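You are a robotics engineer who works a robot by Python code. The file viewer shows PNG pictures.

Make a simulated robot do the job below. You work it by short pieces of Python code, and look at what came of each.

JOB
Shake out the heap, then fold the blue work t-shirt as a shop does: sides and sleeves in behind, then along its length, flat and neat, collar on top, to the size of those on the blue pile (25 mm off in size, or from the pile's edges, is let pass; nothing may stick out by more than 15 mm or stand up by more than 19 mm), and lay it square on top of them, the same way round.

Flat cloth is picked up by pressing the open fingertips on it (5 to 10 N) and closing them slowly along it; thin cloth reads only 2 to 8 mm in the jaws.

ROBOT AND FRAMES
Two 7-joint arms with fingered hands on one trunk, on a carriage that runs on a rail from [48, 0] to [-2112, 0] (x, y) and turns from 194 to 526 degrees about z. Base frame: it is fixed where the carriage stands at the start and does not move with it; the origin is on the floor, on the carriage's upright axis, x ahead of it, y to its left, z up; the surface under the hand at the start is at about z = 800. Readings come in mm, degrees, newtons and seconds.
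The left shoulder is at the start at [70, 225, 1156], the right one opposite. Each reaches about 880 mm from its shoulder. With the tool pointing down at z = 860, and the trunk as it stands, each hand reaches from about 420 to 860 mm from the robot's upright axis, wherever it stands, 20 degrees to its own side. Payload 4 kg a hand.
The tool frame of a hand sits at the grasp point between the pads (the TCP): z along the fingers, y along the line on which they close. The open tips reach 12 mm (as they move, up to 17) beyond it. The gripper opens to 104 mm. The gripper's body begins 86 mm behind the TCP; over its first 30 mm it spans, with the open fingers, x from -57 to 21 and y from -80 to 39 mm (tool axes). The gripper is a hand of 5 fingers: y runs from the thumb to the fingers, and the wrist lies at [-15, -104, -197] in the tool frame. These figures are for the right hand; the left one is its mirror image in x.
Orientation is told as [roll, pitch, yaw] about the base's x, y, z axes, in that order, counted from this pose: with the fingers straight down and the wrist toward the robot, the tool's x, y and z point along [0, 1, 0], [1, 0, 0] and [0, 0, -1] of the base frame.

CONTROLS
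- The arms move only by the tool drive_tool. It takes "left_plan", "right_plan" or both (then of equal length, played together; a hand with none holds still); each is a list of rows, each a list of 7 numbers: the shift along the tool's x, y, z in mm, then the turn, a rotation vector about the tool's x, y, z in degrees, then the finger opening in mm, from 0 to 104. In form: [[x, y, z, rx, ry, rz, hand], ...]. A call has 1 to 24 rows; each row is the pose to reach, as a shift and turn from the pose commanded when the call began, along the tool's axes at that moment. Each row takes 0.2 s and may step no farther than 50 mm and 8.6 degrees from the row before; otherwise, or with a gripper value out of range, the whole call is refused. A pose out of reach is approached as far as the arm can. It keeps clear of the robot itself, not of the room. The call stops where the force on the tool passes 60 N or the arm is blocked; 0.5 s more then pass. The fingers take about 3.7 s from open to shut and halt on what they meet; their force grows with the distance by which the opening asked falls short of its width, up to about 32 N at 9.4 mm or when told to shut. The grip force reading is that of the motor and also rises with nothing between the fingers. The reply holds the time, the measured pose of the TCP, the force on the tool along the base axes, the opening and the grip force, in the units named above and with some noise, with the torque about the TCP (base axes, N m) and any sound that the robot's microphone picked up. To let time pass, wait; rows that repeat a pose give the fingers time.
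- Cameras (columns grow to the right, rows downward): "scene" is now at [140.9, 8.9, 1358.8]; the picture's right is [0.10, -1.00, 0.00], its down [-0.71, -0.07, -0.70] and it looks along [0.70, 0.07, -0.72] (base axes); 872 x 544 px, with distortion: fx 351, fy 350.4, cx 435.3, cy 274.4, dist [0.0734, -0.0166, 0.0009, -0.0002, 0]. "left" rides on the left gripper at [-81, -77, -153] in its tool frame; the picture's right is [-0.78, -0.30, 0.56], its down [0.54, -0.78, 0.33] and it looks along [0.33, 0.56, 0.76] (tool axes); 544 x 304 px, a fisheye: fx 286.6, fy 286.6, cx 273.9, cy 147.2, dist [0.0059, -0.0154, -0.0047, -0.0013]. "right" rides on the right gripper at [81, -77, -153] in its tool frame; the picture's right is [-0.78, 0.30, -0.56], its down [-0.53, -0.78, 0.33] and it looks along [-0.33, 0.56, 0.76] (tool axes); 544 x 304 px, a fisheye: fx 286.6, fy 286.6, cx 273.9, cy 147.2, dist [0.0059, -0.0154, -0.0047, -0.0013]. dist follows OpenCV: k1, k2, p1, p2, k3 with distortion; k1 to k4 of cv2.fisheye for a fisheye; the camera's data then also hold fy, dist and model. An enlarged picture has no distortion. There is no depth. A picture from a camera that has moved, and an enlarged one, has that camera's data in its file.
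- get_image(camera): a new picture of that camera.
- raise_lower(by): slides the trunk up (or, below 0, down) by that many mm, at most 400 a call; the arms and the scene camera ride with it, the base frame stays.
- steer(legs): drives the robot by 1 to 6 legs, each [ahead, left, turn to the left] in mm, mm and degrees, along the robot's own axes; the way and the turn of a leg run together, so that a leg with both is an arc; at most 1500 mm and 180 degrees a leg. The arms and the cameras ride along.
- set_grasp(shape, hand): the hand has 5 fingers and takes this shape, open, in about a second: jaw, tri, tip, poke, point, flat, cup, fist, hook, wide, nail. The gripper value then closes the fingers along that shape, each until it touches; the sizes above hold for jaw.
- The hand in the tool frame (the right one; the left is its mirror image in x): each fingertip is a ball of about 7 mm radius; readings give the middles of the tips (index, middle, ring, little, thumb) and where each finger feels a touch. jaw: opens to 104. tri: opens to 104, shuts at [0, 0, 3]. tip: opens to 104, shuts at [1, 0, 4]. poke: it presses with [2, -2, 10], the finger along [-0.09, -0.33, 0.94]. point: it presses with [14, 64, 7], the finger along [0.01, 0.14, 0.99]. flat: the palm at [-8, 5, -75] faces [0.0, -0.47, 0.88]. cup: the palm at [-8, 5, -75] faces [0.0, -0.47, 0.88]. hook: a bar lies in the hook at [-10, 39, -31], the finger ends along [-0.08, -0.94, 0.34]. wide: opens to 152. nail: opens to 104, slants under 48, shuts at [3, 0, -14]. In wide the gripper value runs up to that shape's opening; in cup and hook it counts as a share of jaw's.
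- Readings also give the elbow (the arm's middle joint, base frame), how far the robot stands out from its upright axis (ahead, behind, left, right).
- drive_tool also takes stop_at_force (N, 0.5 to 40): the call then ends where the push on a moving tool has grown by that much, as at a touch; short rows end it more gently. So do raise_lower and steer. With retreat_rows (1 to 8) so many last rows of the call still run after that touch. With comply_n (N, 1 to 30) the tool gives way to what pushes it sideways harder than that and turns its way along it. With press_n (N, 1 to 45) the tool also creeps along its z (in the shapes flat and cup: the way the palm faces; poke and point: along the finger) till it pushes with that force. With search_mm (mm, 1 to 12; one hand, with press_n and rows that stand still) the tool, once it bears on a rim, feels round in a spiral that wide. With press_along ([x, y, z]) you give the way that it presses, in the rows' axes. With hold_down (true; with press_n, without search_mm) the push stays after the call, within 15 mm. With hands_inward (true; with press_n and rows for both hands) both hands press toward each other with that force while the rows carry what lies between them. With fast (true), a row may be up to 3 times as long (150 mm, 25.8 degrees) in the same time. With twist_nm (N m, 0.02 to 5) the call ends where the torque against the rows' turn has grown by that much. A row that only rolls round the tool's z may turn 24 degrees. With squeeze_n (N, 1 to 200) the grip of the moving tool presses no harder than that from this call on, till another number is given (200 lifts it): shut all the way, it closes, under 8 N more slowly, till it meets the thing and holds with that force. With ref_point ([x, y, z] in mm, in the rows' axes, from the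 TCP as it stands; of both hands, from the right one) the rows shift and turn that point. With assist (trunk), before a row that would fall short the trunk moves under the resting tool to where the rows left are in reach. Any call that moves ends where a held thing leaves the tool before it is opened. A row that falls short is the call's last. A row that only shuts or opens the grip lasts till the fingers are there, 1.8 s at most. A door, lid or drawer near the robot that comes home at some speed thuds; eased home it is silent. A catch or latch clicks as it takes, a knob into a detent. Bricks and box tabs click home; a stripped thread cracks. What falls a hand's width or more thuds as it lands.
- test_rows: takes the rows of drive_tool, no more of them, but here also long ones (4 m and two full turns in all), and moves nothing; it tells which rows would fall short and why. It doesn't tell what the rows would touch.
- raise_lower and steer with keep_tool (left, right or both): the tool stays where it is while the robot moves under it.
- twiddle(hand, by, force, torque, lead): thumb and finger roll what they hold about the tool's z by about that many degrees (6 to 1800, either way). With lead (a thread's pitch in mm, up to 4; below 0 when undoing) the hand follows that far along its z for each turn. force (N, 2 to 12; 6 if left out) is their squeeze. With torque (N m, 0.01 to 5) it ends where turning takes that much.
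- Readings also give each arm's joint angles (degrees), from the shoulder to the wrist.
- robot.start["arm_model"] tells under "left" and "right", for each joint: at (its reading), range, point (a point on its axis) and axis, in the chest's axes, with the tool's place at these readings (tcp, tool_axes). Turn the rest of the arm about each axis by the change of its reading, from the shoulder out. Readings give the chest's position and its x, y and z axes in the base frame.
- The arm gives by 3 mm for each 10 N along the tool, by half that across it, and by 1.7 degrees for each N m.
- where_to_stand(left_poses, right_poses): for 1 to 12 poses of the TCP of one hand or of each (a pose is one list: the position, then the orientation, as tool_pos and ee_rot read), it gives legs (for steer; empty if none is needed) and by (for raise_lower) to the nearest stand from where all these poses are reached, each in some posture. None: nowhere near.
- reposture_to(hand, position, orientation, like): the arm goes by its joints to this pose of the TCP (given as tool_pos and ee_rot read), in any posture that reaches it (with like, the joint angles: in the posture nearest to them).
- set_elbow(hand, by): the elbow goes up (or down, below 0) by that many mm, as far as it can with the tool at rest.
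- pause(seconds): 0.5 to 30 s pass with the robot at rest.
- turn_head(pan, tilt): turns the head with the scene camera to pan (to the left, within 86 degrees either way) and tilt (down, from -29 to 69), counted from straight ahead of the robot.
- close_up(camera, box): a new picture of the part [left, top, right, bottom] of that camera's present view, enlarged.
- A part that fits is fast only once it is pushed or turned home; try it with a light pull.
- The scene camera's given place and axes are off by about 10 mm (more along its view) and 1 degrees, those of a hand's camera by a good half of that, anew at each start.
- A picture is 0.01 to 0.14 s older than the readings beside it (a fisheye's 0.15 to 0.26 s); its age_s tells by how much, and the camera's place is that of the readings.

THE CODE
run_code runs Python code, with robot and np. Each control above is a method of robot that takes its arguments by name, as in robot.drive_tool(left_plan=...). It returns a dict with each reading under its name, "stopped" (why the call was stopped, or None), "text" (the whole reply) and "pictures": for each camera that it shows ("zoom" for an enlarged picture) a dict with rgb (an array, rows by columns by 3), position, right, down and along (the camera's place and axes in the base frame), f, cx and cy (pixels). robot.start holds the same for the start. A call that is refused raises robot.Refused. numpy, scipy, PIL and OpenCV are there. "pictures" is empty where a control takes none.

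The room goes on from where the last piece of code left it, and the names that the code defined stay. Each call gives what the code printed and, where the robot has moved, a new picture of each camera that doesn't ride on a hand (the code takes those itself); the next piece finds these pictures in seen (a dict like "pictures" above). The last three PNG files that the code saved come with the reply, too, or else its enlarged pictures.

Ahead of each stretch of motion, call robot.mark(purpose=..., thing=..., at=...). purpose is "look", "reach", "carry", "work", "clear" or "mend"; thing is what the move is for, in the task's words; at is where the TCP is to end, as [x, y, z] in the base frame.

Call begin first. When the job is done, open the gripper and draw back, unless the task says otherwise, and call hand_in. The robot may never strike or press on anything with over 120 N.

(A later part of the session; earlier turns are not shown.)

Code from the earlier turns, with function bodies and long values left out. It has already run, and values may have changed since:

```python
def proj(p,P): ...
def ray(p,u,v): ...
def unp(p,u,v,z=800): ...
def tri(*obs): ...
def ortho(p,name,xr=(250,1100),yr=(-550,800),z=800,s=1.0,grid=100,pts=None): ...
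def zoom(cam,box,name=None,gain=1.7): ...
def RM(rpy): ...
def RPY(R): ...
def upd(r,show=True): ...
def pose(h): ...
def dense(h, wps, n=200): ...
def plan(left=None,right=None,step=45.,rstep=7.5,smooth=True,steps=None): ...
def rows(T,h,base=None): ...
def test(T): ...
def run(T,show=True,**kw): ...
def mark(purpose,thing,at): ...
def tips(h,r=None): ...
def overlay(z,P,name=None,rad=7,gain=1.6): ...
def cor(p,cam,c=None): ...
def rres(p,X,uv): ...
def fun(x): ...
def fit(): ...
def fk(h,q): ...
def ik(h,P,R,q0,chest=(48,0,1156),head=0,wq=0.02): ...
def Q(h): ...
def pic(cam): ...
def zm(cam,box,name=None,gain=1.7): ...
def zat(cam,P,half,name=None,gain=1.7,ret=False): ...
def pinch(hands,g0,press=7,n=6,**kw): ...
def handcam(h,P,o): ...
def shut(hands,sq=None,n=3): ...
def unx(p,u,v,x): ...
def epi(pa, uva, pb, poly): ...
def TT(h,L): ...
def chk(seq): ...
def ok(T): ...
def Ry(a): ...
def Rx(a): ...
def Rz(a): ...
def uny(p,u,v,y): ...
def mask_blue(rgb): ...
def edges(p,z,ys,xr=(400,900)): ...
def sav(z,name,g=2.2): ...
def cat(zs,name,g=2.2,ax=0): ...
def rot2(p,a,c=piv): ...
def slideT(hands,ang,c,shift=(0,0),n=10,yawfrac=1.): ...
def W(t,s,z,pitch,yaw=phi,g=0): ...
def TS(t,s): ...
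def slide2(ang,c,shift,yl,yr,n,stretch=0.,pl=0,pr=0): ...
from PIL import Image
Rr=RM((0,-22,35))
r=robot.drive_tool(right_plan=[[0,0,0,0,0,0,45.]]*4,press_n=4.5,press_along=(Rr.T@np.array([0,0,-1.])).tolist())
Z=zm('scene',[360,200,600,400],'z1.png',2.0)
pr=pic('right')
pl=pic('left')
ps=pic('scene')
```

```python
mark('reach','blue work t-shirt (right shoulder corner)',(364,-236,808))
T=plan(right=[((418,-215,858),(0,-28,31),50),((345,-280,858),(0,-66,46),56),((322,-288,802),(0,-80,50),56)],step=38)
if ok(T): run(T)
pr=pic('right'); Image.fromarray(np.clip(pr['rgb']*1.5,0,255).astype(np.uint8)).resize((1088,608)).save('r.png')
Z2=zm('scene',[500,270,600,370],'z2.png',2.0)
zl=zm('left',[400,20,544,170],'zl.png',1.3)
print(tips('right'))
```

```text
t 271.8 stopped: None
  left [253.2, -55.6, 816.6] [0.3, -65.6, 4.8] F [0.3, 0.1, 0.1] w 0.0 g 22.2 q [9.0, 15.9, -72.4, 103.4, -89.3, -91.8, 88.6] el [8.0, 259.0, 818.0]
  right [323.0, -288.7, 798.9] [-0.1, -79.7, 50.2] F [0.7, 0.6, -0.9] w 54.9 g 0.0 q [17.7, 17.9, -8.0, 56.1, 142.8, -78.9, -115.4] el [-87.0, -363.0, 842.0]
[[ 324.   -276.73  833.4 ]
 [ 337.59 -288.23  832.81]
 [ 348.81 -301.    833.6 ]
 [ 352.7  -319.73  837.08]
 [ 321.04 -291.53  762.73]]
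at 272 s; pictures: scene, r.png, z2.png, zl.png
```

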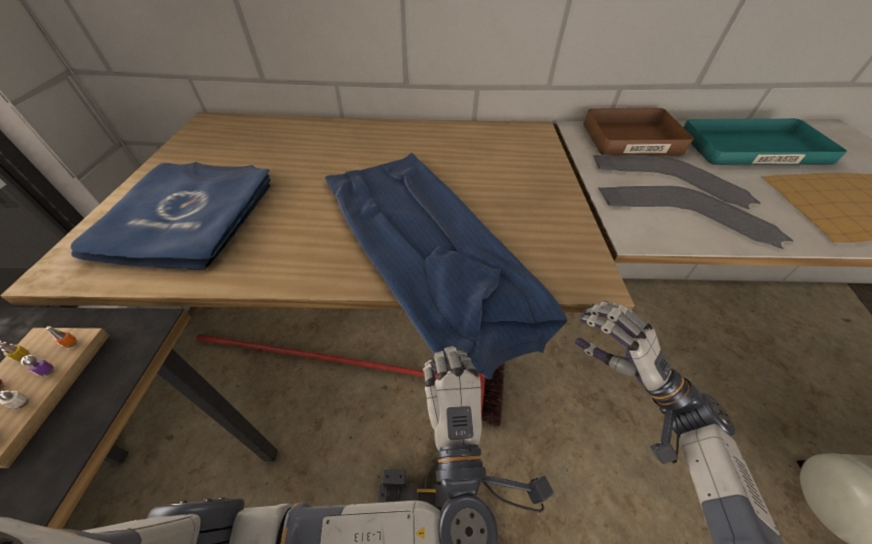

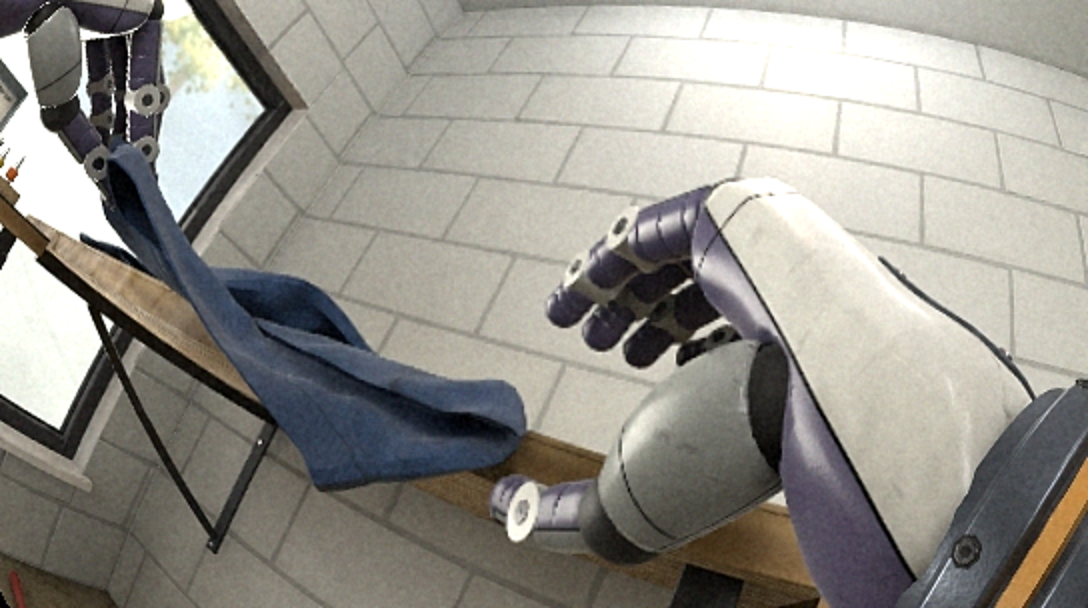

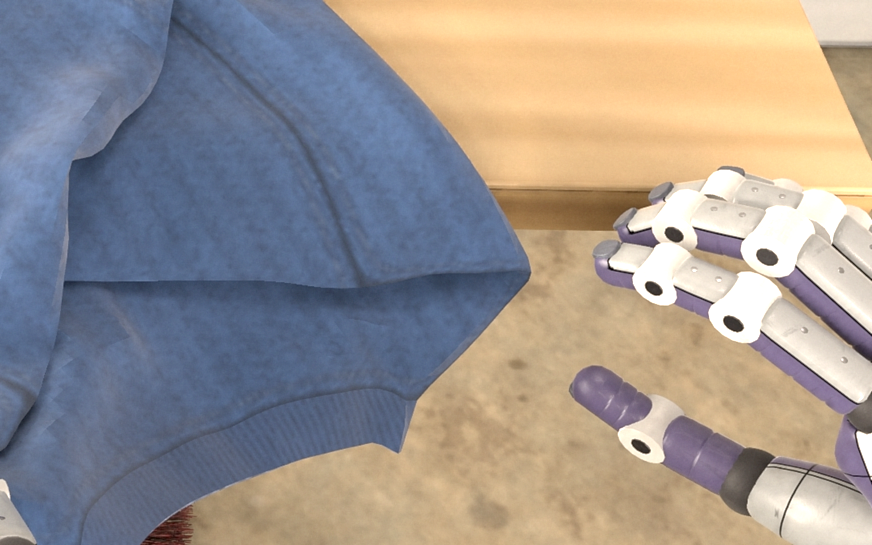

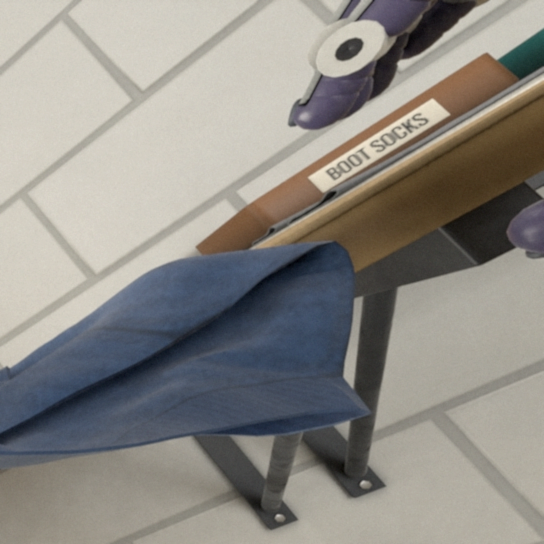

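```python
print('corner',tri((pr,520/2,435/2),(Z2,529,270),(zl,345,250)))
print('neck',tri((pr,318/2,490/2),(Z2,400,452),(zl,370,412)))
print('neckseam',tri((Z2,415,400),(zl,343,380)))
print('flap seam',epi(Z2,(362,286),zl,[(245,295),(160,355),(80,400)]))
for uv in [(482,180),(400,75),(325,0)]: print(unp(Z2,*uv,806).round())
```

```text
corner (array([ 352.61, -268.02,  788.73]), [2.8, 0.9, 3.0])
neck (array([ 310.63, -226.69,  739.67]), [1.4, 1.9, 1.3])
neckseam (array([ 323.53, -231.23,  750.26]), [0.2, 0.2])
flap seam (array([ 347., -208.,  787.]), np.float64(0.9))
[ 380. -252.  806.]
[ 428. -232.  806.]
[ 465. -211.  806.]
at 272 s; pictures: none, as the robot has not moved
```

```python
T=plan(right=[((349,-273,791),(0,-80,50),56),((362,-249,792),(0,-80,50),56),((365,-242,808),(0,-80,50),48)],step=28,smooth=False)
if ok(T): run(T,False)
r=shut(['right'],22,3)
print(tips('right'))
pr=pic('right'); Image.fromarray(np.clip(pr['rgb']*1.5,0,255).astype(np.uint8)).resize((1088,608)).save('r.png')
Z2=zm('scene',[500,270,600,370],'z2.png',2.0)
zl=zm('left',[400,20,544,170],'zl.png',1.3)
```

```text
t 276.5 stopped: None
  left [252.9, -55.5, 816.7] [0.3, -65.6, 4.8] F [0.0, 0.0, 0.0] w 0.0 g 22.1 q [9.0, 15.9, -72.4, 103.4, -89.3, -91.8, 88.6] el [8.0, 259.0, 818.0]
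  right [364.4, -241.6, 809.6] [-2.0, -80.1, 52.1] F [-0.3, 0.6, 1.2] w 0.0 g 22.1 q [22.2, 12.0, -9.4, 53.4, 139.3, -75.4, -116.6] el [-53.0, -336.0, 844.0]
[[ 361.63 -235.4   809.75]
 [ 376.83 -247.46  809.79]
 [ 386.05 -259.04  809.68]
 [ 387.82 -278.25  814.37]
 [ 364.17 -242.32  795.11]]
at 277 s; pictures: scene, r.png, z2.png, zl.png
```

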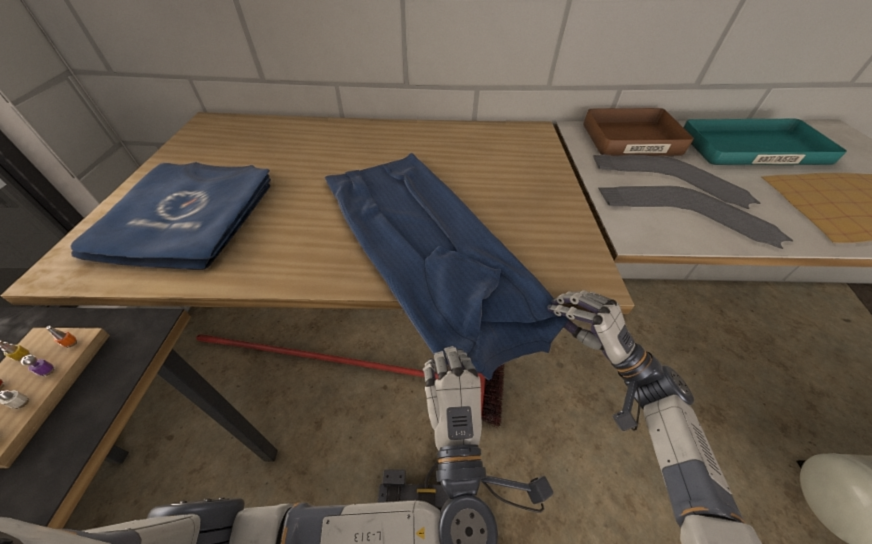

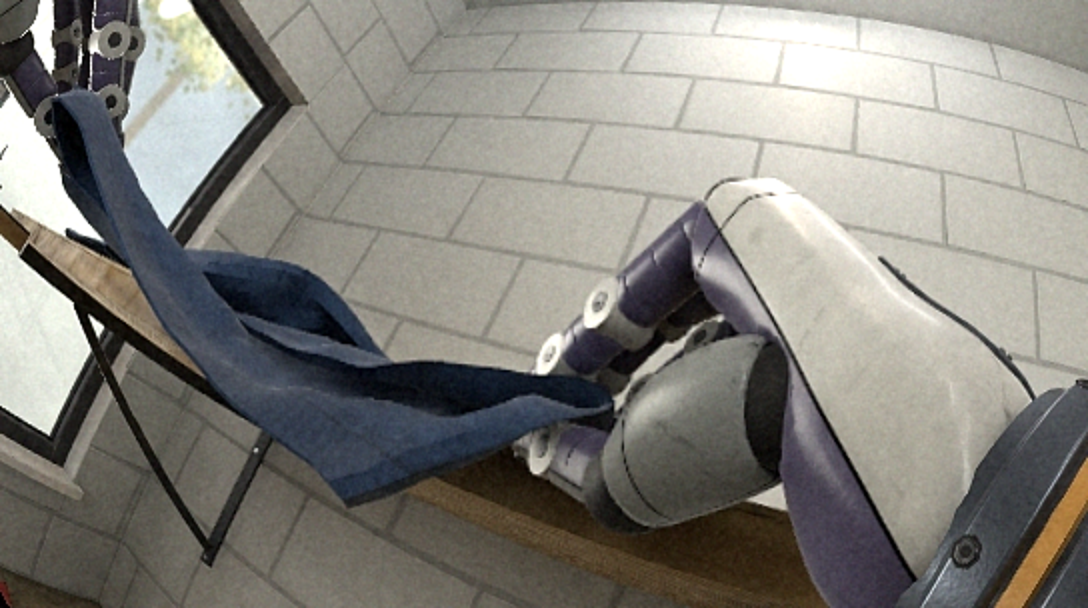

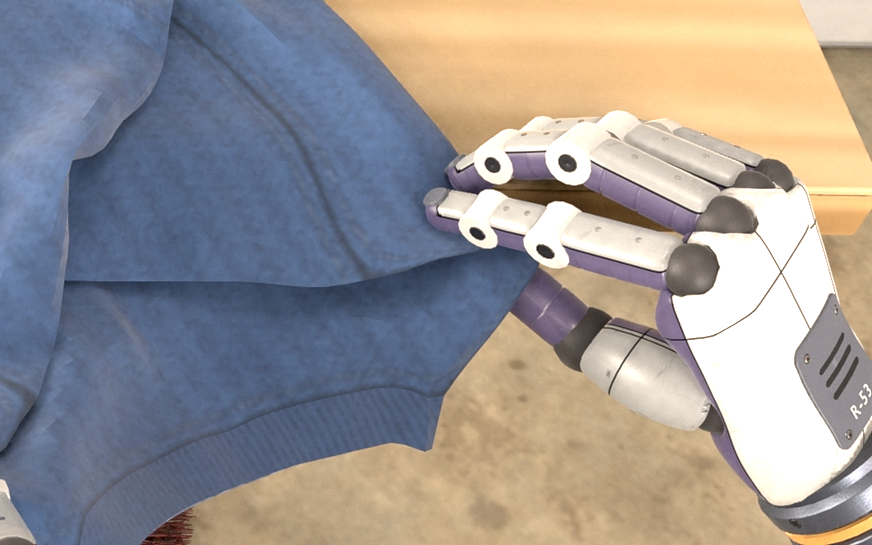

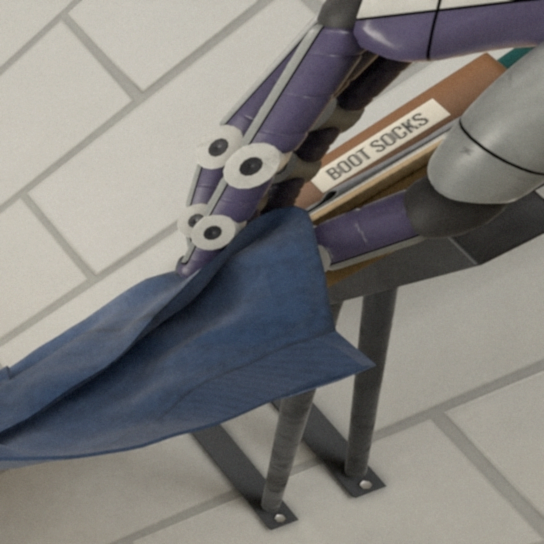

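```python
Pa=zm('scene',[60,140,290,285],'pa.png',2.0)
Pf=zm('scene',[140,135,285,215],'pf.png',2.0)
Ha=zm('scene',[310,135,460,235],'ha.png',2.0)
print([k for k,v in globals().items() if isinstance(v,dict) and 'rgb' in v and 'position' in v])
```

```text
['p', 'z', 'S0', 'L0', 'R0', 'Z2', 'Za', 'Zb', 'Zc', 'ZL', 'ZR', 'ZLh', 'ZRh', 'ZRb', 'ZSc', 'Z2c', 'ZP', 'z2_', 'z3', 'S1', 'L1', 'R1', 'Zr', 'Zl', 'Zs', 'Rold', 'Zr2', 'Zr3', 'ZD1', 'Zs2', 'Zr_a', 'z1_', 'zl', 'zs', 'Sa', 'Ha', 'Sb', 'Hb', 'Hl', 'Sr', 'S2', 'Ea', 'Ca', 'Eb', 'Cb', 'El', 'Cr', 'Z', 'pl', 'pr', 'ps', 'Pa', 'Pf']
at 277 s; pictures: pa.png, pf.png, ha.png
```

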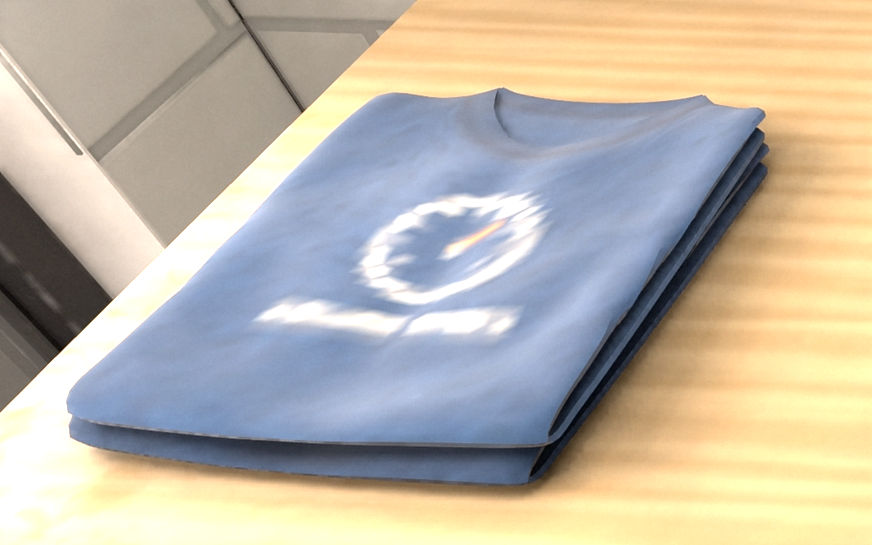

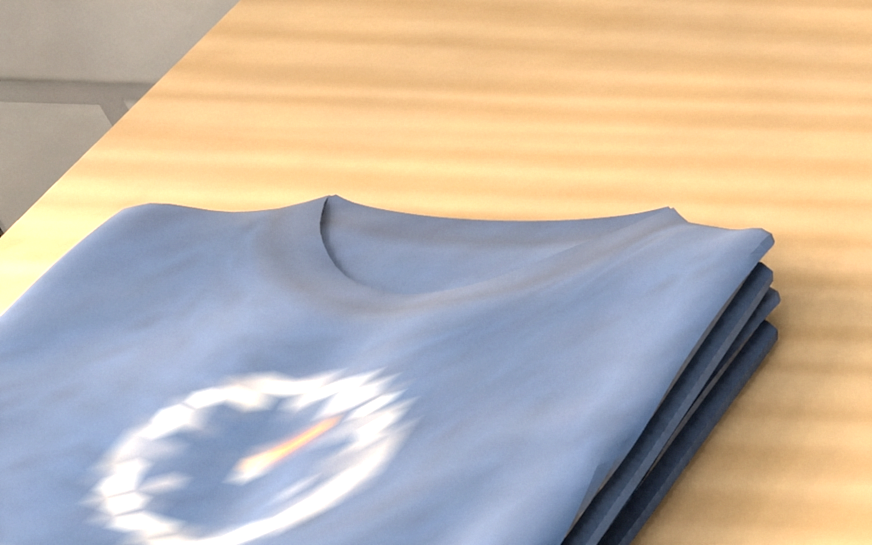

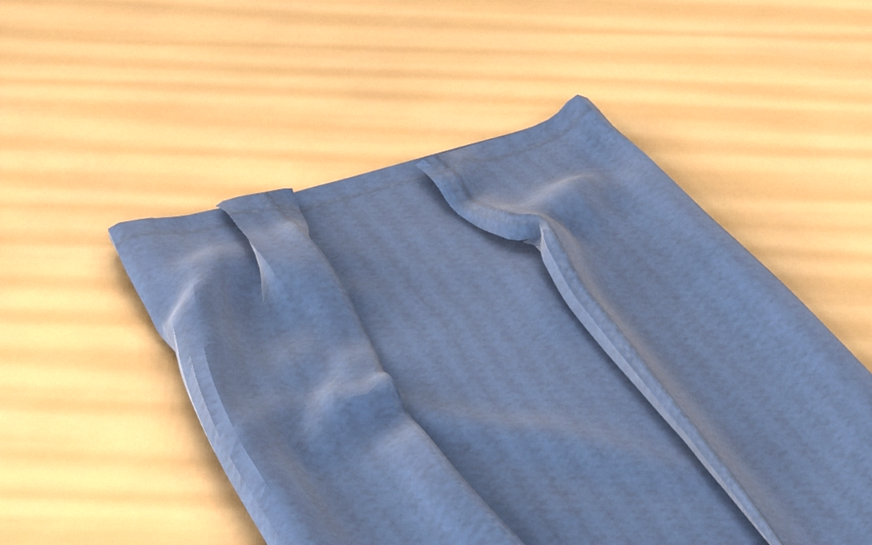

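```python
T=plan(left=[((188,-35,842),(0,-52,-1),0)],right=[((275,-234,842),(0,-56,44),0)],step=20)
print(ok(T))
def flipR(h,th,rot,rel):
    # grasp pose (pitch -80, yaw th+rel) turned by rot about the strip's cross axis
    return Rz(th)@Ry(rot)@RM((0,-80,rel))
th=24
for rot in (30,60,80,95): print(rot,np.round(RPY(flipR('left',th,rot,-22)),0),np.round(RPY(flipR('right',th,rot,20)),0))
a=np.array([np.cos(np.radians(th)),np.sin(np.radians(th))]); l=np.array([-a[1],a[0]])
c0=np.array([231.5,-134.5])
def pr_(s,z,rot,relL=-22,relR=20,w=108.5):
    c=c0+a*s
    return (np.r_[c+l*w,z],flipR('left',th,rot,relL)),(np.r_[c-l*w,z],flipR('right',th,rot,relR))
A=((-189,0,1145),-14); 
for B in [((48,0,1145),8),((48,0,1085),8)]:
  chk([(*A,*pr_(0,842,25)),(*A,*pr_(120,925,60)),(*A,*pr_(320,905,80,-15,15)),(*B,*pr_(320,905,80,-15,15)),(*B,*pr_(480,880,85,-12,12)),(*B,*pr_(600,828,88,-10,10)),(*B,*pr_(650,822,80,-10,10))]); print()
```

```text
True
30 [-17. -51.  18.] [ 16. -50.  29.]
60 [-20. -21.  20.] [ 18. -21.  28.]
80 [-22.  -1.  20.] [20. -1. 27.]
95 [-23.  14.  20.] [21. 14. 28.]
 l q[2, 19, -75, 119, -88, -95, 87] e0 el[-31, 285, 817] wr[-36, -32, 861] r q[1, 35, -17, 103, 125, -35, -81] e0 el[-196, -424, 862] wr[123, -396, 862]
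 l q[15, 16, -39, 140, -28, -104, 64] e0 el[52, 253, 830] wr[117, 36, 1056] r q[48, 33, -44, 96, 74, -52, 1] e0 el[2, -460, 961] wr[277, -328, 1059]
 l q[34, 18, -12, 104, 7, -99, 51] e0 el[151, 253, 888] wr[358, 117, 1091] r q[83, -14, -55, 7, 82, -56, -25] e14 el[164, -221, 1117] wr[483, -208, 1090]
 l q[19, -2, -34, 133, -11, -114, 46] e0 el[212, 228, 828] wr[358, 117, 1091] r q[82, 9, -56, 3, 89, -92, -31] e206 el[487, -206, 1110] wr[805, -217, 1066]
 l q[33, -1, -19, 102, 1, -101, 39] e0 el[289, 251, 872] wr[523, 179, 1078] r q[84, 0, -65, 3, 87, -73, -19] e178 el[482, -151, 1116] wr[798, -112, 1079]
 l q[47, 0, -16, 68, 5, -83, 33] e0 el[345, 262, 926] wr[645, 225, 1032] r q[80, -4, -70, 3, 85, -55, -14] e73 el[474, -127, 1091] wr[783, -66, 1032]
 l q[50, 0, -17, 59, 3, -70, 33] e0 el[355, 266, 939] wr[666, 234, 1014] r q[77, -2, -68, 7, 85, -43, -14] e13 el[473, -135, 1077] wr[778, -61, 1013]

 l q[2, 19, -75, 119, -88, -95, 87] e0 el[-31, 285, 817] wr[-36, -32, 861] r q[1, 35, -17, 103, 125, -35, -81] e0 el[-196, -424, 862] wr[123, -396, 862]
 l q[15, 16, -39, 140, -28, -104, 64] e0 el[52, 253, 830] wr[117, 36, 1056] r q[48, 33, -44, 96, 74, -52, 1] e0 el[2, -460, 961] wr[277, -328, 1059]
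 l q[34, 18, -12, 104, 7, -99, 51] e0 el[151, 253, 888] wr[358, 117, 1091] r q[83, -14, -55, 7, 82, -56, -25] e14 el[164, -221, 1117] wr[483, -208, 1090]
 l q[61, 25, -61, 134, 36, -114, 98] e0 el[346, 401, 943] wr[358, 117, 1091] r q[90, 8, -58, 3, 88, -98, -26] e209 el[489, -199, 1096] wr[809, -204, 1095]
 l q[64, 29, -58, 103, 42, -94, 76] e0 el[344, 418, 962] wr[523, 179, 1078] r q[90, 0, -67, 3, 87, -79, -16] e181 el[483, -149, 1091] wr[801, -108, 1088]
 l q[68, 21, -59, 71, 43, -79, 59] e0 el[371, 380, 971] wr[645, 225, 1032] r q[85, -4, -70, 3, 86, -61, -12] e75 el[477, -126, 1062] wr[790, -65, 1033]
 l q[68, 19, -61, 63, 38, -69, 57] e0 el[378, 369, 974] wr[666, 234, 1013] r q[83, -2, -70, 7, 86, -49, -12] e7 el[478, -134, 1048] wr[788, -60, 1013]
at 277 s; pictures: scene
```

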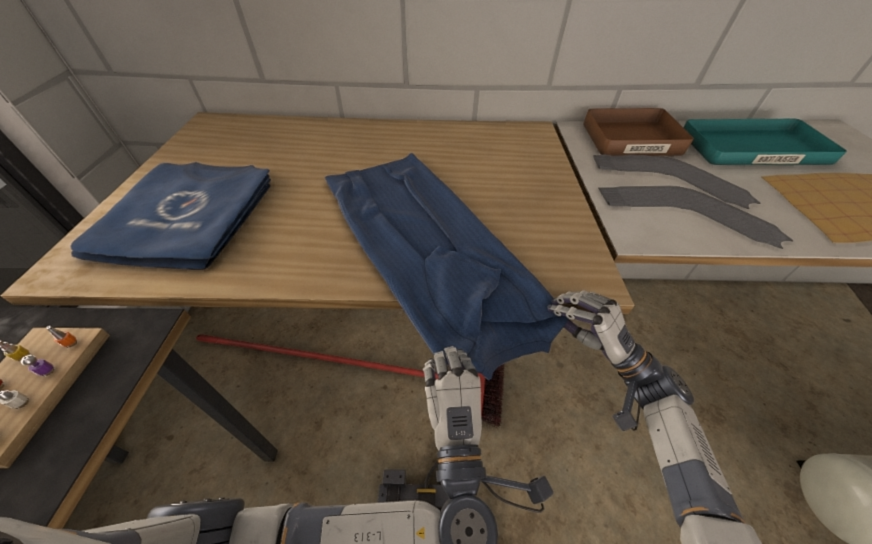

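```python
for B in [((48,0,1145),12),((48,0,1145),6)]:
 for sp in (330,370):
  chk([(*A,*pr_(0,842,25)),(*A,*pr_(120,925,50)),(*A,*pr_(sp,905,58,-20,18)),(*B,*pr_(sp,905,58,-20,18)),(*B,*pr_(490,880,75,-12,12)),(*B,*pr_(600,830,88,-10,10)),(*B,*pr_(650,822,80,-10,10))]); print()
```

```text
l q[2, 19, -75, 119, -88, -95, 87] e0 el[-31, 285, 817] wr[-36, -32, 861] r q[1, 35, -17, 103, 125, -35, -81] e0 el[-196, -424, 862] wr[123, -396, 862]
 l q[14, 20, -46, 139, -39, -98, 68] e0 el[46, 277, 833] wr[99, 27, 1027] r q[44, 36, -44, 99, 77, -40, -6] e0 el[-22, -469, 950] wr[258, -336, 1030]
 l q[26, 29, -23, 113, -5, -78, 64] e0 el[114, 319, 882] wr[306, 113, 1034] r q[69, -3, -46, 32, 83, -44, -32] e0 el[144, -285, 1037] wr[461, -239, 1036]
 l q[19, 14, -52, 135, -21, -91, 61] e0 el[173, 324, 833] wr[306, 113, 1034] r q[6, 58, -14, 129, 47, -44, 33] e0 el[260, -478, 965] wr[461, -239, 1036]
 l q[37, 8, -36, 102, 5, -91, 51] e0 el[276, 316, 886] wr[502, 169, 1060] r q[45, 34, -35, 92, 48, -69, 21] e0 el[411, -335, 951] wr[638, -137, 1060]
 l q[53, 2, -31, 62, 16, -79, 40] e0 el[344, 296, 952] wr[645, 225, 1034] r q[66, 11, -40, 38, 50, -65, 2] e0 el[481, -194, 1023] wr[776, -68, 1034]
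 l q[56, 1, -32, 52, 12, -66, 39] e0 el[354, 292, 967] wr[666, 234, 1014] r q[76, 1, -36, 7, 55, -47, -16] e1 el[488, -130, 1077] wr[794, -59, 1014]

 l q[2, 19, -75, 119, -88, -95, 87] e0 el[-31, 285, 817] wr[-36, -32, 861] r q[1, 35, -17, 103, 125, -35, -81] e0 el[-196, -424, 862] wr[123, -396, 862]
 l q[14, 20, -46, 139, -39, -98, 68] e0 el[46, 277, 833] wr[99, 27, 1027] r q[44, 36, -44, 99, 77, -40, -6] e0 el[-22, -469, 950] wr[258, -336, 1030]
 l q[29, 30, -22, 106, -2, -73, 62] e0 el[129, 321, 893] wr[343, 129, 1034] r q[78, -13, -49, 7, 100, -40, -49] e16 el[160, -227, 1089] wr[476, -219, 1036]
 l q[22, 15, -48, 130, -15, -87, 61] e0 el[188, 334, 842] wr[343, 129, 1034] r q[73, 21, -42, 3, 110, -84, -61] e213 el[492, -245, 1066] wr[796, -298, 978]
 l q[38, 9, -37, 102, 6, -91, 52] e0 el[277, 320, 889] wr[502, 169, 1060] r q[82, 7, -63, 3, 93, -69, -27] e193 el[498, -157, 1108] wr[815, -130, 1064]
 l q[53, 3, -31, 62, 17, -79, 41] e0 el[344, 299, 953] wr[645, 225, 1034] r q[80, 1, -72, 3, 88, -57, -14] e96 el[489, -122, 1091] wr[799, -64, 1034]
 l q[56, 2, -33, 52, 13, -66, 40] e0 el[354, 294, 967] wr[666, 234, 1014] r q[77, 2, -71, 7, 89, -45, -15] e12 el[488, -130, 1077] wr[794, -59, 1014]

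 l q[2, 19, -75, 119, -88, -95, 87] e0 el[-31, 285, 817] wr[-36, -32, 861] r q[1, 35, -17, 103, 125, -35, -81] e0 el[-196, -424, 862] wr[123, -396, 862]
 l q[14, 20, -46, 139, -39, -98, 68] e0 el[46, 277, 833] wr[99, 27, 1027] r q[44, 36, -44, 99, 77, -40, -6] e0 el[-22, -469, 950] wr[258, -336, 1030]
 l q[26, 29, -23, 113, -5, -78, 64] e0 el[114, 319, 882] wr[306, 113, 1034] r q[69, -3, -46, 32, 83, -44, -32] e0 el[144, -285, 1037] wr[461, -239, 1036]
 l q[16, 18, -49, 139, -22, -93, 63] e0 el[185, 331, 833] wr[306, 113, 1034] r q[19, 52, -26, 125, 48, -47, 29] e0 el[256, -469, 948] wr[461, -239, 1036]
 l q[34, 14, -31, 108, 5, -93, 52] e0 el[287, 324, 880] wr[502, 169, 1060] r q[51, 27, -42, 86, 49, -67, 20] e0 el[403, -331, 961] wr[638, -137, 1060]
 l q[48, 9, -27, 70, 16, -83, 42] e0 el[351, 306, 935] wr[645, 225, 1034] r q[76, -4, -42, 10, 55, -57, -10] e0 el[468, -146, 1080] wr[775, -68, 1034]
 l q[51, 9, -28, 62, 13, -70, 41] e0 el[360, 303, 945] wr[666, 234, 1014] r q[76, -5, -39, 7, 56, -44, -15] e19 el[465, -137, 1077] wr[770, -62, 1013]

 l q[2, 19, -75, 119, -88, -95, 87] e0 el[-31, 285, 817] wr[-36, -32, 861] r q[1, 35, -17, 103, 125, -35, -81] e0 el[-196, -424, 862] wr[123, -396, 862]
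 l q[14, 20, -46, 139, -39, -98, 68] e0 el[46, 277, 833] wr[99, 27, 1027] r q[44, 36, -44, 99, 77, -40, -6] e0 el[-22, -469, 950] wr[258, -336, 1030]
 l q[29, 30, -22, 106, -2, -73, 62] e0 el[129, 321, 893] wr[343, 129, 1034] r q[78, -13, -49, 7, 100, -40, -49] e16 el[160, -227, 1089] wr[476, -219, 1036]
 l q[19, 19, -44, 135, -16, -89, 62] e0 el[201, 342, 841] wr[343, 129, 1034] r q[75, 13, -44, 3, 108, -81, -59] e200 el[473, -245, 1073] wr[780, -287, 990]
 l q[35, 15, -32, 108, 6, -93, 53] e0 el[288, 328, 882] wr[502, 169, 1060] r q[82, 0, -65, 3, 93, -66, -26] e179 el[475, -161, 1109] wr[791, -129, 1065]
 l q[49, 10, -28, 70, 17, -83, 42] e0 el[352, 308, 936] wr[645, 225, 1034] r q[80, -5, -73, 5, 87, -54, -13] e80 el[467, -134, 1090] wr[776, -68, 1034]
 l q[51, 9, -29, 62, 13, -70, 41] e0 el[360, 306, 946] wr[666, 234, 1014] r q[77, -4, -71, 7, 87, -42, -14] e19 el[465, -137, 1077] wr[770, -62, 1013]
at 277 s; pictures: none, as the robot has not moved
```

```python
T=plan(left=[((177,-36,845),(0,-50,-2),0)],right=[((262,-236,845),(0,-55,43),0)],step=18)
mark('work','blue work t-shirt (draw the hem within reach)',(262,-236,845))
if ok(T): run(T)
ps=pic('scene'); ortho(ps,'o.png',xr=(100,950),yr=(-400,500),z=806)
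Z=zm('scene',[320,150,620,420],'z1.png',2.0)
```

```text
t 278.6 stopped: None
  left [177.0, -36.2, 844.9] [0.2, -50.1, -2.3] F [0.5, -0.5, -0.1] w 0.0 g 21.7 q [0.5, 21.0, -75.1, 126.5, -81.1, -90.5, 73.7] el [-33.0, 299.0, 821.0]
  right [262.7, -235.4, 844.4] [0.6, -55.1, 42.2] F [0.6, 0.4, -0.8] w 0.0 g 22.2 q [-0.6, 36.8, -16.2, 106.5, 124.0, -34.2, -87.0] el [-209.0, -433.0, 870.0]
at 279 s; pictures: scene, o.png, z1.png
```

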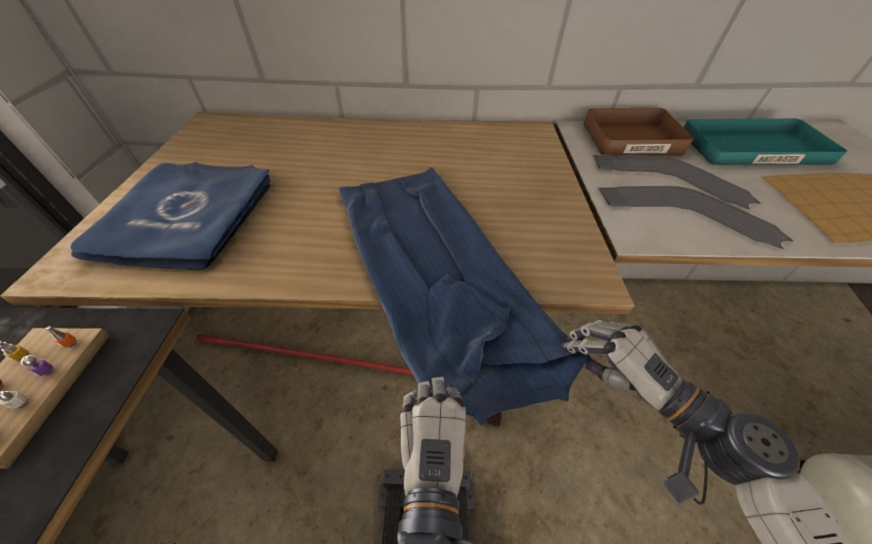

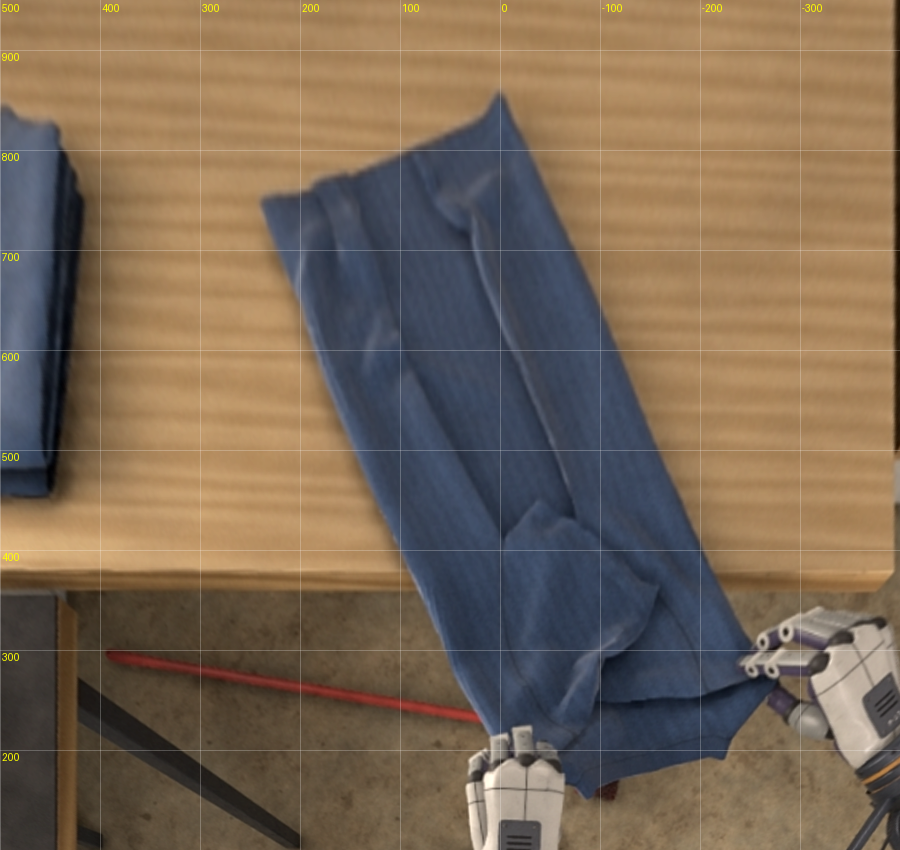

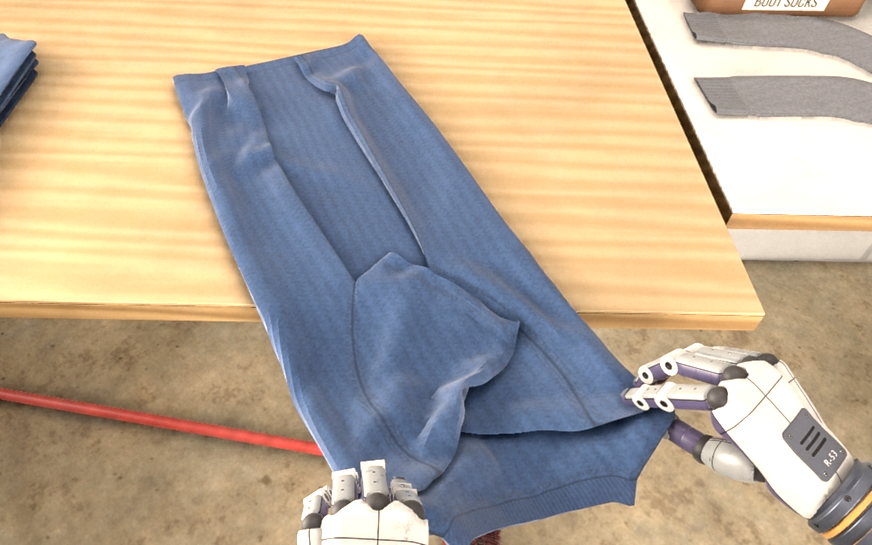

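```python
th=23.3; a=np.array([np.cos(np.radians(th)),np.sin(np.radians(th))]); l=np.array([-a[1],a[0]])
c0=(pose('left')[0][:2]+pose('right')[0][:2])/2; print(c0, np.linalg.norm(pose('left')[0]-pose('right')[0]))
for B in [((48,0,1145),16),((48,0,1145),12)]:
 for sp,rot in ((300,72),(320,66)):
  chk([(*A,*pr_(70,930,50)),(*A,*pr_(190,965,72,-20,18)),(*A,*pr_(sp,925,rot,-18,16)),(*B,*pr_(sp,925,rot,-18,16)),(*B,*pr_(470,885,86,-12,12)),(*B,*pr_(592,832,95,-10,10)),(*B,*pr_(640,822,82,-10,10))]); print()
```

```text
[ 219.85 -135.8 ] 216.85336059189856
 l q[8, 11, -53, 143, -53, -100, 62] e0 el[1, 238, 813] wr[43, 8, 1032] r q[36, 45, -39, 111, 77, -39, -2] e0 el[-78, -499, 953] wr[198, -358, 1035]
 l q[26, 5, -16, 133, -12, -113, 47] e1 el[99, 185, 848] wr[202, 69, 1129] r q[65, 22, -50, 80, 72, -66, 8] e0 el[84, -417, 1020] wr[353, -284, 1132]
 l q[28, 10, -8, 115, -5, -97, 44] e0 el[115, 215, 857] wr[305, 106, 1091] r q[72, 2, -52, 43, 73, -57, -10] e0 el[143, -313, 1052] wr[450, -234, 1094]
 l q[17, -4, -46, 135, -16, -108, 46] e0 el[174, 230, 827] wr[305, 106, 1091] r q[32, 87, -42, 137, 56, -42, 55] e0 el[299, -515, 1126] wr[450, -234, 1094]
 l q[36, -7, -26, 98, 1, -101, 38] e0 el[271, 244, 883] wr[509, 171, 1084] r q[56, 49, -52, 96, 63, -70, 33] e0 el[439, -377, 1022] wr[642, -136, 1084]
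 l q[55, -10, -19, 53, 8, -83, 32] e0 el[344, 254, 968] wr[654, 226, 1044] r q[69, 22, -56, 45, 65, -69, 10] e0 el[500, -223, 1039] wr[781, -69, 1044]
 l q[54, -9, -22, 50, 3, -68, 32] e0 el[341, 258, 964] wr[656, 226, 1017] r q[67, 21, -55, 41, 62, -54, 6] e0 el[497, -214, 1028] wr[782, -68, 1017]

 l q[8, 11, -53, 143, -53, -100, 62] e0 el[1, 238, 813] wr[43, 8, 1032] r q[36, 45, -39, 111, 77, -39, -2] e0 el[-78, -499, 953] wr[198, -358, 1035]
 l q[26, 5, -16, 133, -12, -113, 47] e1 el[99, 185, 848] wr[202, 69, 1129] r q[65, 22, -50, 80, 72, -66, 8] e0 el[84, -417, 1020] wr[353, -284, 1132]
 l q[26, 12, -9, 114, -7, -90, 44] e0 el[111, 228, 856] wr[308, 107, 1077] r q[71, 1, -50, 41, 74, -51, -15] e0 el[143, -305, 1046] wr[453, -233, 1080]
 l q[16, -2, -46, 134, -19, -101, 46] e0 el[164, 240, 823] wr[308, 107, 1077] r q[23, 85, -36, 136, 46, -38, 59] e0 el[301, -513, 1113] wr[453, -233, 1080]
 l q[36, -8, -26, 98, 1, -101, 38] e0 el[270, 241, 883] wr[509, 171, 1084] r q[53, 47, -48, 96, 62, -72, 32] e0 el[437, -372, 1012] wr[642, -136, 1084]
 l q[55, -10, -18, 53, 7, -83, 31] e0 el[344, 252, 968] wr[654, 226, 1044] r q[68, 22, -53, 45, 62, -70, 10] e0 el[499, -221, 1035] wr[781, -69, 1044]
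 l q[54, -9, -21, 50, 3, -68, 32] e0 el[341, 256, 964] wr[656, 226, 1017] r q[66, 20, -52, 41, 60, -55, 6] e0 el[495, -211, 1024] wr[782, -68, 1017]

 l q[8, 11, -53, 143, -53, -100, 62] e0 el[1, 238, 813] wr[43, 8, 1032] r q[36, 45, -39, 111, 77, -39, -2] e0 el[-78, -499, 953] wr[198, -358, 1035]
 l q[26, 5, -16, 133, -12, -113, 47] e1 el[99, 185, 848] wr[202, 69, 1129] r q[65, 22, -50, 80, 72, -66, 8] e0 el[84, -417, 1020] wr[353, -284, 1132]
 l q[28, 10, -8, 115, -5, -97, 44] e0 el[115, 215, 857] wr[305, 106, 1091] r q[72, 2, -52, 43, 73, -57, -10] e0 el[143, -313, 1052] wr[450, -234, 1094]
 l q[16, -2, -43, 138, -17, -110, 47] e0 el[182, 232, 823] wr[305, 106, 1091] r q[32, 76, -38, 134, 58, -51, 49] e0 el[292, -512, 1073] wr[450, -234, 1094]
 l q[34, -4, -23, 102, 1, -103, 38] e0 el[278, 245, 876] wr[509, 171, 1084] r q[56, 41, -50, 92, 61, -73, 30] e0 el[431, -365, 1008] wr[642, -136, 1084]
 l q[52, -5, -17, 59, 8, -87, 32] e0 el[349, 255, 951] wr[654, 226, 1044] r q[71, 14, -54, 36, 62, -69, 6] e0 el[489, -202, 1047] wr[781, -69, 1044]
 l q[51, -4, -19, 57, 3, -71, 32] e0 el[345, 260, 946] wr[656, 226, 1017] r q[70, 11, -53, 31, 62, -53, 0] e0 el[486, -190, 1039] wr[782, -68, 1017]

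 l q[8, 11, -53, 143, -53, -100, 62] e0 el[1, 238, 813] wr[43, 8, 1032] r q[36, 45, -39, 111, 77, -39, -2] e0 el[-78, -499, 953] wr[198, -358, 1035]
 l q[26, 5, -16, 133, -12, -113, 47] e1 el[99, 185, 848] wr[202, 69, 1129] r q[65, 22, -50, 80, 72, -66, 8] e0 el[84, -417, 1020] wr[353, -284, 1132]
 l q[26, 12, -9, 114, -7, -90, 44] e0 el[111, 228, 856] wr[308, 107, 1077] r q[71, 1, -50, 41, 74, -51, -15] e0 el[143, -305, 1046] wr[453, -233, 1080]
 l q[15, 0, -44, 137, -20, -102, 46] e0 el[172, 242, 820] wr[308, 107, 1077] r q[23, 72, -30, 133, 51, -48, 47] e0 el[289, -506, 1046] wr[453, -233, 1080]
 l q[34, -5, -23, 102, 0, -103, 38] e0 el[277, 242, 875] wr[509, 171, 1084] r q[54, 39, -46, 92, 58, -75, 28] e0 el[428, -358, 995] wr[642, -136, 1084]
 l q[52, -6, -16, 59, 7, -87, 32] e0 el[349, 254, 951] wr[654, 226, 1044] r q[70, 13, -51, 36, 59, -70, 5] e0 el[488, -200, 1043] wr[781, -69, 1044]
 l q[51, -5, -19, 57, 3, -71, 32] e0 el[345, 259, 946] wr[656, 226, 1017] r q[69, 11, -49, 31, 58, -54, 0] e0 el[485, -187, 1036] wr[782, -68, 1017]
at 279 s; pictures: none, as the robot has not moved
```

```python
W=[pr_(85,925,44),pr_(190,960,64,-20,18),pr_(312,925,68,-18,16)]
T=plan(left=[(w[0][0],w[0][1],0) for w in W],right=[(w[1][0],w[1][1],0) for w in W],step=32)
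mark('work','blue work t-shirt (fold along its length)',W[-1][1][0])
if ok(T): run(T)
Z=zm('scene',[300,140,600,340],'z1.png',2.0)
pr=pic('right'); pl=pic('left')
Image.fromarray(np.clip(np.concatenate([pl['rgb'],pr['rgb']],0)*1.5,0,255).astype(np.uint8)).resize((816,912)).save('lr.png')
```

```text
t 281.6 stopped: None
  left [463.8, 88.1, 924.3] [-17.3, -12.4, 20.1] F [-0.1, -0.4, -0.2] w 0.0 g 21.7 q [27.3, 17.0, -12.2, 115.0, -2.1, -92.1, 50.0] el [119.0, 253.0, 864.0]
  right [548.7, -112.4, 924.5] [15.3, -12.1, 26.4] F [0.0, 0.0, -0.7] w 0.0 g 21.5 q [74.3, 3.6, -61.0, 42.0, 82.8, -49.7, -12.1] el [144.0, -320.0, 1063.0]
at 282 s; pictures: scene, z1.png, lr.png
```

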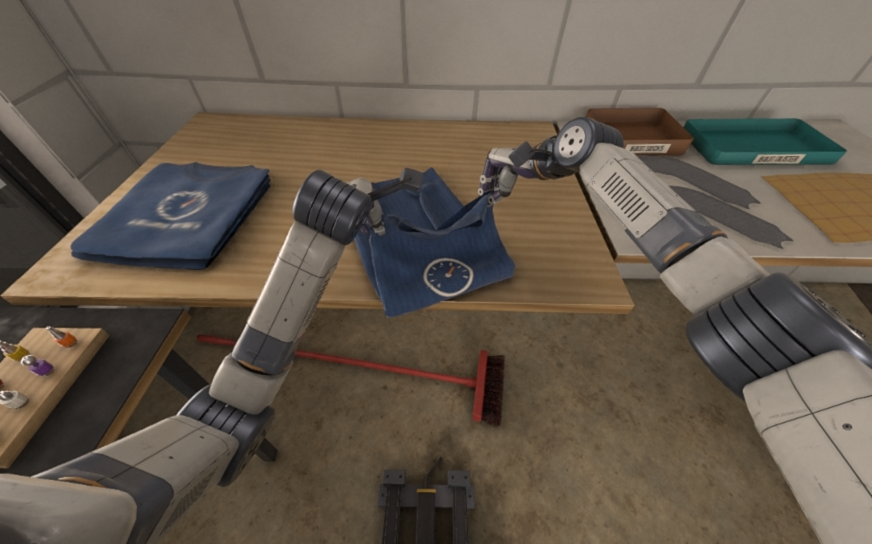

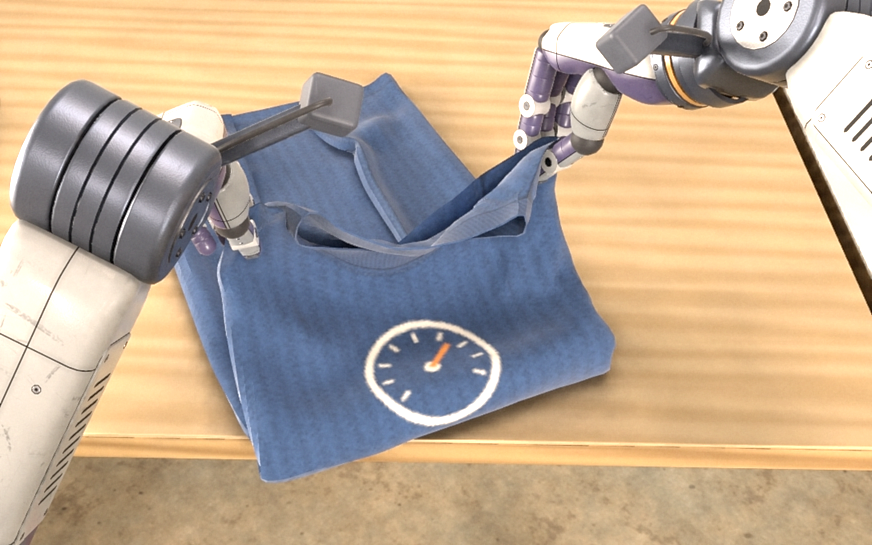

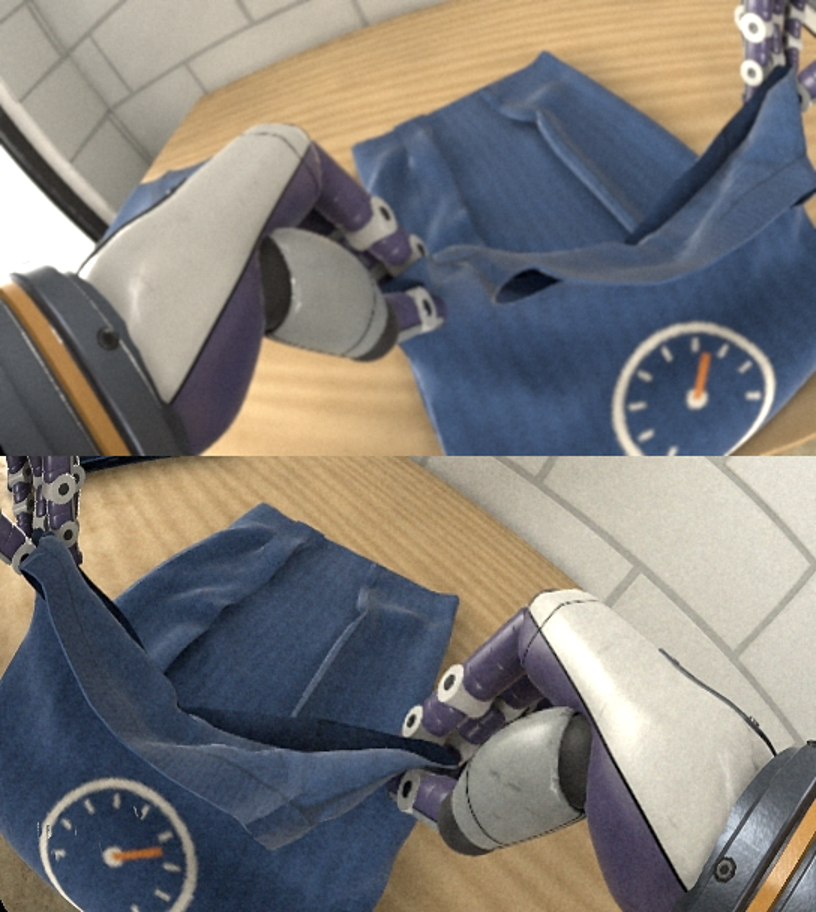

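```python
r=upd(robot.steer(legs=[[235,30,29]],keep_tool='both')); print(r['robot x, y, heading'],r['chest position']); print(r['text'][:200])
Z=zm('scene',[300,120,680,420],'z1.png',2.0)
Pb=zat('scene',(630,560,825),190,'pb.png',2.0)
```

```text
t 290.9 stopped: None
  left [459.5, 85.2, 924.0] [-17.3, -12.2, 19.9] F [0.2, -0.1, -0.1] w 0.0 g 21.7 q [19.7, 1.0, -47.1, 134.9, -15.2, -104.5, 51.0] el [176.0, 259.0, 830.1]
  right [543.1, -115.3, 924.7] [15.1, -12.3, 25.9] F [0.0, 0.0, -0.2] w 0.0 g 21.8 q [45.0, 84.2, -56.7, 134.9, 50.2, -39.4, 56.9] el [289.0, -514.9, 1118.0]
[37.8, -3.9, 14.5] [38.5, 0.4, 1145.7]
time: 290.9
left_tool_pos: [459.5, 85.2, 924.0]
left_ee_rot: [-17.3, -12.2, 19.9]
left_wrist_force: [0.2, -0.1, -0.1]
left_moment: [0.01, -0.01, -0.04]
left_gripper_width: 0.0
left_grasp_force: 21.7
l
at 291 s; pictures: scene, z1.png, pb.png
```

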